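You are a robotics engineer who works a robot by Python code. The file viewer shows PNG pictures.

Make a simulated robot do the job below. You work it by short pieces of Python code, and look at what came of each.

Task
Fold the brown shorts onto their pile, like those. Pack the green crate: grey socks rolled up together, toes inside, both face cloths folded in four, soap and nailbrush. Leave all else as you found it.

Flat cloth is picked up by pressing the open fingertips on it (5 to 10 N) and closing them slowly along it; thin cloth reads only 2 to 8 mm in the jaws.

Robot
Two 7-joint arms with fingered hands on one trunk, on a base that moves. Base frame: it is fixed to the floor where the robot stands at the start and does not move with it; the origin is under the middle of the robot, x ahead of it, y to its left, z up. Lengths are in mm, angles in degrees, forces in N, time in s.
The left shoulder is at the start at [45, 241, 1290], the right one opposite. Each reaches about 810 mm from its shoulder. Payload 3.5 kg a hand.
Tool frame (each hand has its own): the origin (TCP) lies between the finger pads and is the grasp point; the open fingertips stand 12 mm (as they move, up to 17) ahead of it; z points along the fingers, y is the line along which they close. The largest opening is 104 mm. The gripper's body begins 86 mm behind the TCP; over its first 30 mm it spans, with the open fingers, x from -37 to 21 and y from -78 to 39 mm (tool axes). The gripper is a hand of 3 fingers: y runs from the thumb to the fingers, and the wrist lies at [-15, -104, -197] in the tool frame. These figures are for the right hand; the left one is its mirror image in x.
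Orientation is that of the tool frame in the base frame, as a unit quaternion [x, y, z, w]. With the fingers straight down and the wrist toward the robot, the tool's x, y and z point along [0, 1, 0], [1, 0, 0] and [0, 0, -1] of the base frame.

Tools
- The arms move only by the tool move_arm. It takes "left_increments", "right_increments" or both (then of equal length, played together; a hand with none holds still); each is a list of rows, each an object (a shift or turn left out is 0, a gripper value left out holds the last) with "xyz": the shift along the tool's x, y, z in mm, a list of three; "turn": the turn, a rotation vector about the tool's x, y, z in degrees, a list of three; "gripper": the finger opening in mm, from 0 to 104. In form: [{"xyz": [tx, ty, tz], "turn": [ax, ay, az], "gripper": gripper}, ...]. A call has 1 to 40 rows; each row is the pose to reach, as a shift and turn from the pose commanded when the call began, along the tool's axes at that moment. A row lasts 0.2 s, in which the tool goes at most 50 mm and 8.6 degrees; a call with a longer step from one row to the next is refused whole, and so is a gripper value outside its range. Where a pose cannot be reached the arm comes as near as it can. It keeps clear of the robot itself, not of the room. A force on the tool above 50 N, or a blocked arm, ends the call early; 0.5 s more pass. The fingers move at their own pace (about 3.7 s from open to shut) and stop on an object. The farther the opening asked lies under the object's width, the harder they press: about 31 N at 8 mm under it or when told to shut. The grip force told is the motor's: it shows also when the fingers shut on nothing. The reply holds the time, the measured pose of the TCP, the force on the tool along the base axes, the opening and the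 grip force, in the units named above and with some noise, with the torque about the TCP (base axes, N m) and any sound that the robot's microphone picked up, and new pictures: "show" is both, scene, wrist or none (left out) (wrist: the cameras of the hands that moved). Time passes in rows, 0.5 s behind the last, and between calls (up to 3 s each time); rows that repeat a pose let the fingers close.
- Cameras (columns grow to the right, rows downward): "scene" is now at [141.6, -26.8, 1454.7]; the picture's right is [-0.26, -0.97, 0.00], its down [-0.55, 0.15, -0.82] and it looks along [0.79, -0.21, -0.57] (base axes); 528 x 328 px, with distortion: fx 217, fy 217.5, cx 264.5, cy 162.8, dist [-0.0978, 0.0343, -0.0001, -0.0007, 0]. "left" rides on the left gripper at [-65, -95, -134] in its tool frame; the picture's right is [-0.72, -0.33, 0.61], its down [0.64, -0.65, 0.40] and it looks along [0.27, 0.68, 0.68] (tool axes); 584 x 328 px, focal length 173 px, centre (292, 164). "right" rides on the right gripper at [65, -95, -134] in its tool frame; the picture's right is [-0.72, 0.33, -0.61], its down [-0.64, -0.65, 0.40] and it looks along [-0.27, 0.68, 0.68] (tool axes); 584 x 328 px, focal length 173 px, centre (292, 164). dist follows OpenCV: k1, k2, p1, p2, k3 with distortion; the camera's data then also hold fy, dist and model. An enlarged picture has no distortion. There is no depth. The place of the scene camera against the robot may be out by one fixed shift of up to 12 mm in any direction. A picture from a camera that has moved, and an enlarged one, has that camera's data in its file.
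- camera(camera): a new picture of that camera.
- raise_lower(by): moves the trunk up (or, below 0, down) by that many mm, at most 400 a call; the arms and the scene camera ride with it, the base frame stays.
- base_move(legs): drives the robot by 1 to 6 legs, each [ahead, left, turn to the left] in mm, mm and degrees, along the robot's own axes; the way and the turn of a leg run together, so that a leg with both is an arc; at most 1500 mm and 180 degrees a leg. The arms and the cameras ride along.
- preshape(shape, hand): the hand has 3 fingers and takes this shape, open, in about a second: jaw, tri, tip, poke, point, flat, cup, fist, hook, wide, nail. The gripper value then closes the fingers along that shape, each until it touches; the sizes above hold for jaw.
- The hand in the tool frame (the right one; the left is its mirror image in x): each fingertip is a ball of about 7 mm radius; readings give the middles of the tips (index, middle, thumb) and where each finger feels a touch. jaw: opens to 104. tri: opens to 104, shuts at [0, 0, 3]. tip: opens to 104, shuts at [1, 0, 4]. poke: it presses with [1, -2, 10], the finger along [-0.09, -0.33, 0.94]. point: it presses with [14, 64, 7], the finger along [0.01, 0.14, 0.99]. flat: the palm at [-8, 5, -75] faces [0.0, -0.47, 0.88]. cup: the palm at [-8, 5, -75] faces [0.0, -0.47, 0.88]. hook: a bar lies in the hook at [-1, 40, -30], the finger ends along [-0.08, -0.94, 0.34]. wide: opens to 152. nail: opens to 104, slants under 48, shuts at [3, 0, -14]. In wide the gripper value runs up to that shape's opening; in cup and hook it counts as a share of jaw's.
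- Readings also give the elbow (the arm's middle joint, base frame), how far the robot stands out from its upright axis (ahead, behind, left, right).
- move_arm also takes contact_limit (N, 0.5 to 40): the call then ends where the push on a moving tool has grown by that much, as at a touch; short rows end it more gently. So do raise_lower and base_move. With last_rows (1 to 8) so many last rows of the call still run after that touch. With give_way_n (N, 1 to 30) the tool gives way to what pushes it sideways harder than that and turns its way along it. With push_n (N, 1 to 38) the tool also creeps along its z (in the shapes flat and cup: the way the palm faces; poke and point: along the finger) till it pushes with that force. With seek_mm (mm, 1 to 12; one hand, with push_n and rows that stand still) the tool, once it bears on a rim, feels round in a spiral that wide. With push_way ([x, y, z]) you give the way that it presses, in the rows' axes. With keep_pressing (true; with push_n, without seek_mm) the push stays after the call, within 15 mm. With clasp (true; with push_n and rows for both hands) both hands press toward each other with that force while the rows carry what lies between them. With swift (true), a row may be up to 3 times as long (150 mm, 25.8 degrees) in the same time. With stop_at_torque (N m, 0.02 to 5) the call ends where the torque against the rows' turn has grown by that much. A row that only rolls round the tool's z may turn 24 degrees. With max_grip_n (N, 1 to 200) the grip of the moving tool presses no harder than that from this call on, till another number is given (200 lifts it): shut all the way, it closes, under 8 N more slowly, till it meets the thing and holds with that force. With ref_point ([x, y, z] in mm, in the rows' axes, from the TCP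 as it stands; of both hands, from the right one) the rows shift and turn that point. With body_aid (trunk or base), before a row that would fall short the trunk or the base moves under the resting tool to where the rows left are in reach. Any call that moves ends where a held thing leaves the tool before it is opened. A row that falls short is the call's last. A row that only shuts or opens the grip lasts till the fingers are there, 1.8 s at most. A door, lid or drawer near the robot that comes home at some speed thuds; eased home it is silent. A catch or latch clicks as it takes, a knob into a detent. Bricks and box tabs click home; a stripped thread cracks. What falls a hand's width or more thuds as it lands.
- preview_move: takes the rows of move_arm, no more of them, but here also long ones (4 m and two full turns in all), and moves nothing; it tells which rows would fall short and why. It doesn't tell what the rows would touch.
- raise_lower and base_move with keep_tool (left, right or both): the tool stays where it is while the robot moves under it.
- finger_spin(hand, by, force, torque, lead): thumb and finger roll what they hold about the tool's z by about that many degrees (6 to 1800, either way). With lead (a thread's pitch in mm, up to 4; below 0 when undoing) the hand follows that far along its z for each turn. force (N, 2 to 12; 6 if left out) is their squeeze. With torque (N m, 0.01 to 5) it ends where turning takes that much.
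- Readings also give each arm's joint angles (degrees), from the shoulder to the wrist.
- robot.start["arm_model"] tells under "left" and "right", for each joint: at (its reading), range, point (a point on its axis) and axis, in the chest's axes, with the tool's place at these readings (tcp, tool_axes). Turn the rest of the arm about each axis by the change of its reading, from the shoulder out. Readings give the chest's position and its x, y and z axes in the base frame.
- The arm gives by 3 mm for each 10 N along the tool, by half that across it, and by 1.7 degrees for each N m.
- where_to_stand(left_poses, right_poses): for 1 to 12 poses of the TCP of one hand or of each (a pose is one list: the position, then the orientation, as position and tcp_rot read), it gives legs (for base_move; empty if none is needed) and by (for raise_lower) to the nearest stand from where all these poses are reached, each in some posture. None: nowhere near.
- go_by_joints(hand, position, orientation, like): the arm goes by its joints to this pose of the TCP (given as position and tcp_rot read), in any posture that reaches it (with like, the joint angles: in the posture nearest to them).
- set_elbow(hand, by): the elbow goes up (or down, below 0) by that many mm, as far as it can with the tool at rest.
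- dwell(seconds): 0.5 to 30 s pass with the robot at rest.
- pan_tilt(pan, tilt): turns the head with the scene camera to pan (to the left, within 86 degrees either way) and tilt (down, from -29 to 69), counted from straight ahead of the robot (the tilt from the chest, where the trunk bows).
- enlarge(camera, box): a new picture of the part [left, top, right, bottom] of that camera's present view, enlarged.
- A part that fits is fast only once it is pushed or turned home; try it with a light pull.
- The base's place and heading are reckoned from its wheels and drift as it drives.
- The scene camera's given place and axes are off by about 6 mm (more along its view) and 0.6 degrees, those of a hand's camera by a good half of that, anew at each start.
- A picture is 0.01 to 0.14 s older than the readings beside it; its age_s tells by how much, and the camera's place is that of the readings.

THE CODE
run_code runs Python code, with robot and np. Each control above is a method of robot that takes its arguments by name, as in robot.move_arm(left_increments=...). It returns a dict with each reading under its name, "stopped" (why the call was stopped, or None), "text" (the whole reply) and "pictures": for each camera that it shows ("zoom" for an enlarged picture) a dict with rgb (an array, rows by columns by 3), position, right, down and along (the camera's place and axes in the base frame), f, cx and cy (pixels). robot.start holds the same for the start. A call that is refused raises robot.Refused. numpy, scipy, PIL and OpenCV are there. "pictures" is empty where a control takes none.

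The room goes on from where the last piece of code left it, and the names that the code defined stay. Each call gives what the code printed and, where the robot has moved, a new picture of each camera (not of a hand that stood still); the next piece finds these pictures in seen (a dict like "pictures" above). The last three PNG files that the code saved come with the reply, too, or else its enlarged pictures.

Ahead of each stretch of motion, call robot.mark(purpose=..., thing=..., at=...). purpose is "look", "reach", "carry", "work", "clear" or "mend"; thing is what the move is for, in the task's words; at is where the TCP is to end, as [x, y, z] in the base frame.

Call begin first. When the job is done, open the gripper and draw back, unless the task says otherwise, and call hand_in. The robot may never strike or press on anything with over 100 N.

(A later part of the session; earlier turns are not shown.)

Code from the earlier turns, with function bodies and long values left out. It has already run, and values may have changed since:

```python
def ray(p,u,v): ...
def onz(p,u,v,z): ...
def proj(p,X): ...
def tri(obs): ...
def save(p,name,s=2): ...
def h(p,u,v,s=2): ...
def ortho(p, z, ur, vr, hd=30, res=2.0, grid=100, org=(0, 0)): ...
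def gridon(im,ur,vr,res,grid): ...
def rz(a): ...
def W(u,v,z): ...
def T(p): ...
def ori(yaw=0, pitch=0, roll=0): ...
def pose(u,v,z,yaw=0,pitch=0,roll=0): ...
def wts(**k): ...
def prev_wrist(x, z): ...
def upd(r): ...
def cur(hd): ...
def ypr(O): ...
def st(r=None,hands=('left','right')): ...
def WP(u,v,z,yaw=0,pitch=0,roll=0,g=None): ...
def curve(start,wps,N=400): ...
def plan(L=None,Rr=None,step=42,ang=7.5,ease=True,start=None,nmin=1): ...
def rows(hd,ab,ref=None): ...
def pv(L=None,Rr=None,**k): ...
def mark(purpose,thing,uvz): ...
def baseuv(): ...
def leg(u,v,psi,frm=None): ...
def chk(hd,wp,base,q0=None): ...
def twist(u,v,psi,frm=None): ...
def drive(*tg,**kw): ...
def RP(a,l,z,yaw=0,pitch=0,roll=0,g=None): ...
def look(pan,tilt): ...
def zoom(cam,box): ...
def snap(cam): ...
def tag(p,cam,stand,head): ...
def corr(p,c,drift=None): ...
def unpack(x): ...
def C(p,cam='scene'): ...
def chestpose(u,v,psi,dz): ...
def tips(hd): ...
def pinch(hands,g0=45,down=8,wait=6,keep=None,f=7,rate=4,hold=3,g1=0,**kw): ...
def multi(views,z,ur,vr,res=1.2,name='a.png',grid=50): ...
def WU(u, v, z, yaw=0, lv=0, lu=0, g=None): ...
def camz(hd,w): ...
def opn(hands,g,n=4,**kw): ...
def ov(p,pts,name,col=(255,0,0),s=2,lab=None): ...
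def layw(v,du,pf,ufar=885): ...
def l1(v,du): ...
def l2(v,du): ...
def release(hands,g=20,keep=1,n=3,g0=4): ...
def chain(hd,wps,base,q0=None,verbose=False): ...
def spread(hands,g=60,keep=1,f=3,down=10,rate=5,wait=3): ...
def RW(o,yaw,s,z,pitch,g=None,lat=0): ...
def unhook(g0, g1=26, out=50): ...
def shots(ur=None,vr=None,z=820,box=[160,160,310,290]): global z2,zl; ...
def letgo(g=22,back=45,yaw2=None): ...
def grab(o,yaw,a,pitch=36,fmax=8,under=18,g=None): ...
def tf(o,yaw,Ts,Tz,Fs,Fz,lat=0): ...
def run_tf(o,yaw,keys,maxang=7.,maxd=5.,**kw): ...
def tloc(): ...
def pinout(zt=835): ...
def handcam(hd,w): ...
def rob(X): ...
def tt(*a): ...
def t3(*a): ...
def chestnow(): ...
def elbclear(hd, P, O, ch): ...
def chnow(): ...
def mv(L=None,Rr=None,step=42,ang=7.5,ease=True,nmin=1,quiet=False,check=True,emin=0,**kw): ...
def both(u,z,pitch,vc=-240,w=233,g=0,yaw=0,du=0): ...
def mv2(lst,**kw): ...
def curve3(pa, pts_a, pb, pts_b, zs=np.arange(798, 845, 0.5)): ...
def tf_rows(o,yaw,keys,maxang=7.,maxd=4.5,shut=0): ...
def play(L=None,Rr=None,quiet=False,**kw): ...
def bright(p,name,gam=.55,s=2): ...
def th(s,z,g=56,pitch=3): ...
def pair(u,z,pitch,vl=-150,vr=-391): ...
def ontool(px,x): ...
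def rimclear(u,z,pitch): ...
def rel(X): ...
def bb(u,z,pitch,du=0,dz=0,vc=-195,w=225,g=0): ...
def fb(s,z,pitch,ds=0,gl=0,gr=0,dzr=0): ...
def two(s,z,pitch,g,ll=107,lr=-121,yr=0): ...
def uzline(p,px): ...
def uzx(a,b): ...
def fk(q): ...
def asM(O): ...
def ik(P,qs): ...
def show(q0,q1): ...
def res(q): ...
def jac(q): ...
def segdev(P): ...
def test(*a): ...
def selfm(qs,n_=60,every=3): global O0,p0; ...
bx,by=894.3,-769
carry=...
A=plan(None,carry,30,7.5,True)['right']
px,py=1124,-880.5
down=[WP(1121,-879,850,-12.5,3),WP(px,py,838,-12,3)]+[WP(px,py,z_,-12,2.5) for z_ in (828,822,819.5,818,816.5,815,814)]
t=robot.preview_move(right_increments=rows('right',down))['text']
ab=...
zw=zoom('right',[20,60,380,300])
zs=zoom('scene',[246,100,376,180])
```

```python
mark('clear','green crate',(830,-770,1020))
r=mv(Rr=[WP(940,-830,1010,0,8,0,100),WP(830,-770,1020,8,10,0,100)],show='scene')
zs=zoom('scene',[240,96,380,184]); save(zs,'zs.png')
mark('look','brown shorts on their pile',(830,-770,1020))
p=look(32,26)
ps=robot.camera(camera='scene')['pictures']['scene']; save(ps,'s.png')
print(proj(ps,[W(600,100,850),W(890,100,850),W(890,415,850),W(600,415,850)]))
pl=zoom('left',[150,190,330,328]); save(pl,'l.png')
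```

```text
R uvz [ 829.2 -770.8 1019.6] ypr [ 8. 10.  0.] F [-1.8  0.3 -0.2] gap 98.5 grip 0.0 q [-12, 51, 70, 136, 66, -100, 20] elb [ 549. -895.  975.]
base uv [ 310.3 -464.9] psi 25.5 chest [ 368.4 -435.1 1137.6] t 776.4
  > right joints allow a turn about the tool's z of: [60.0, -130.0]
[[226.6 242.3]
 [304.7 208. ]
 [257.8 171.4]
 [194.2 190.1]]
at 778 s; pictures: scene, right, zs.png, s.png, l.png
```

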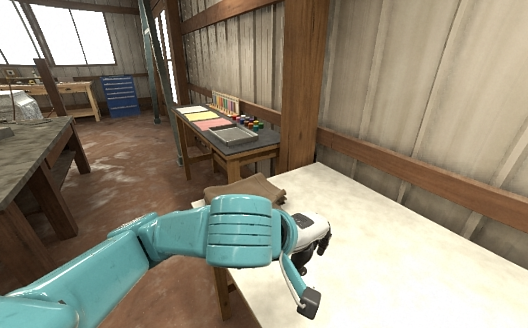

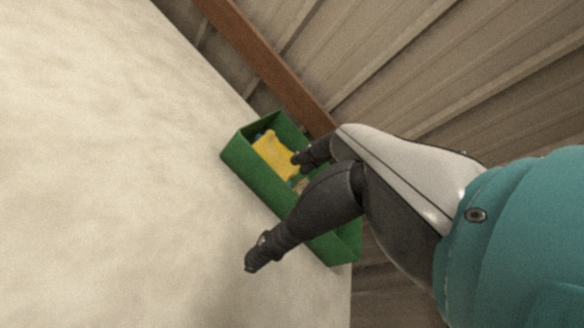

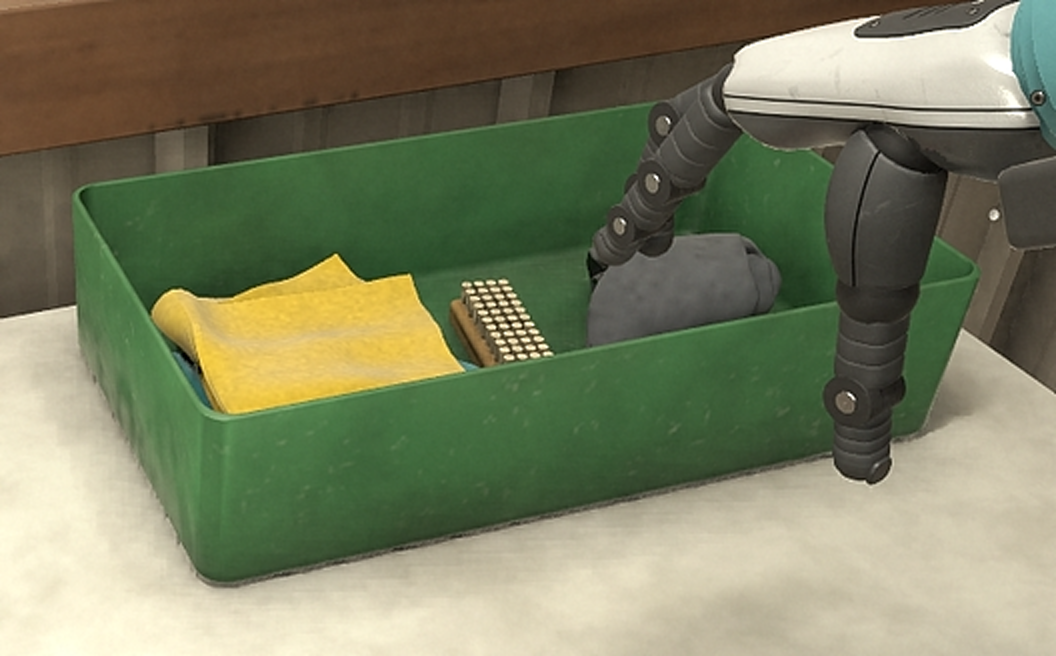

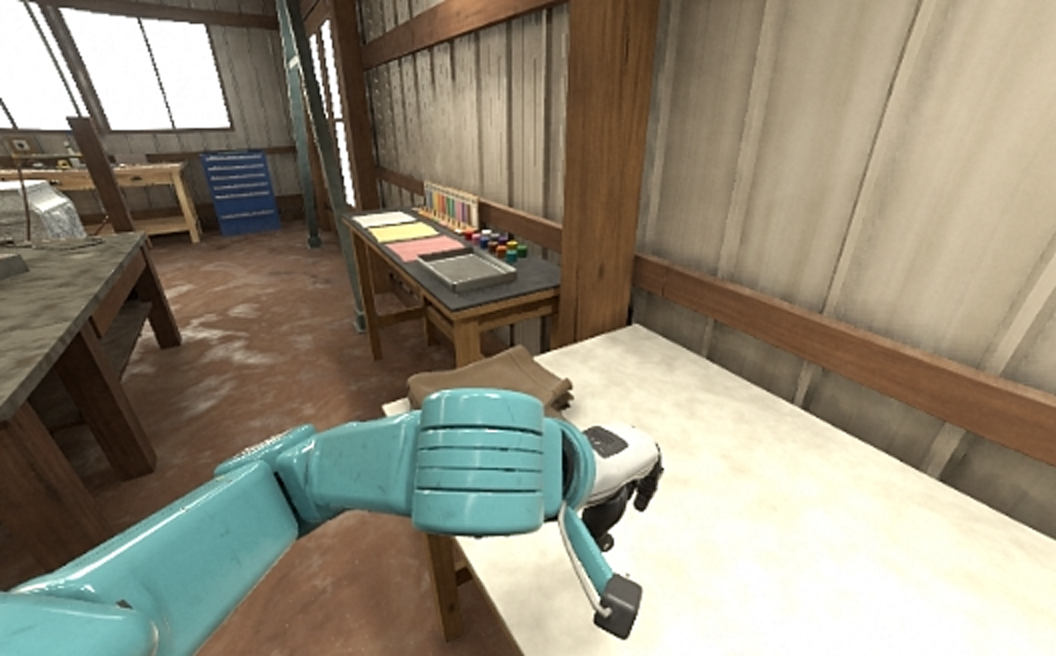

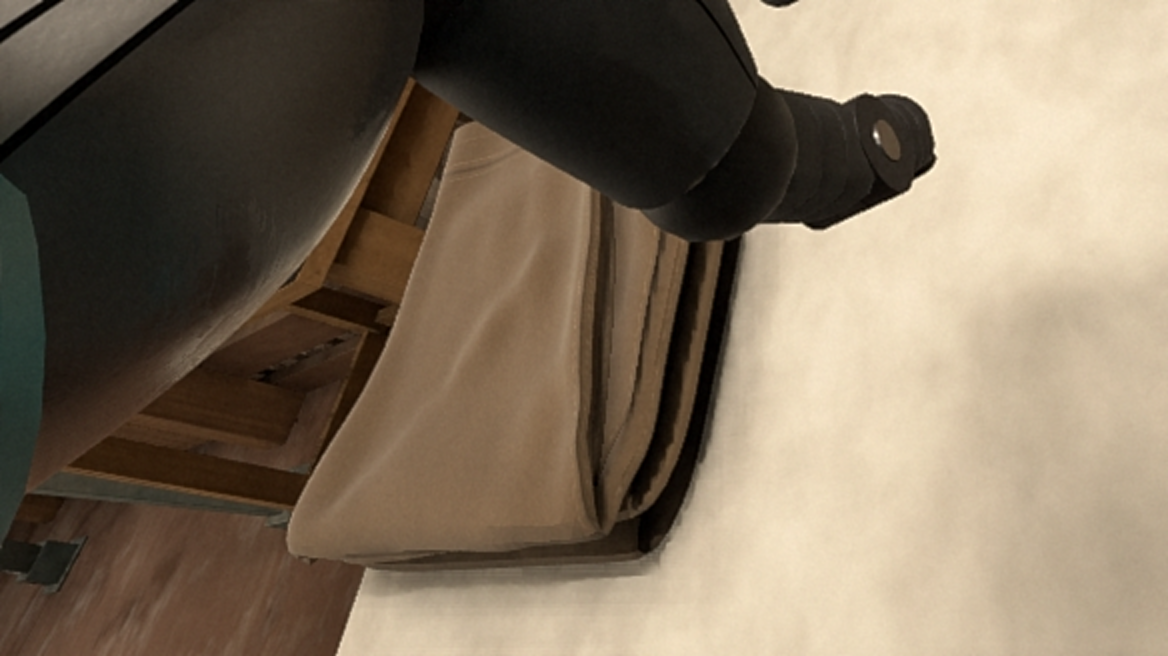

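Request:
hand_in()

```text
Handed in.
```

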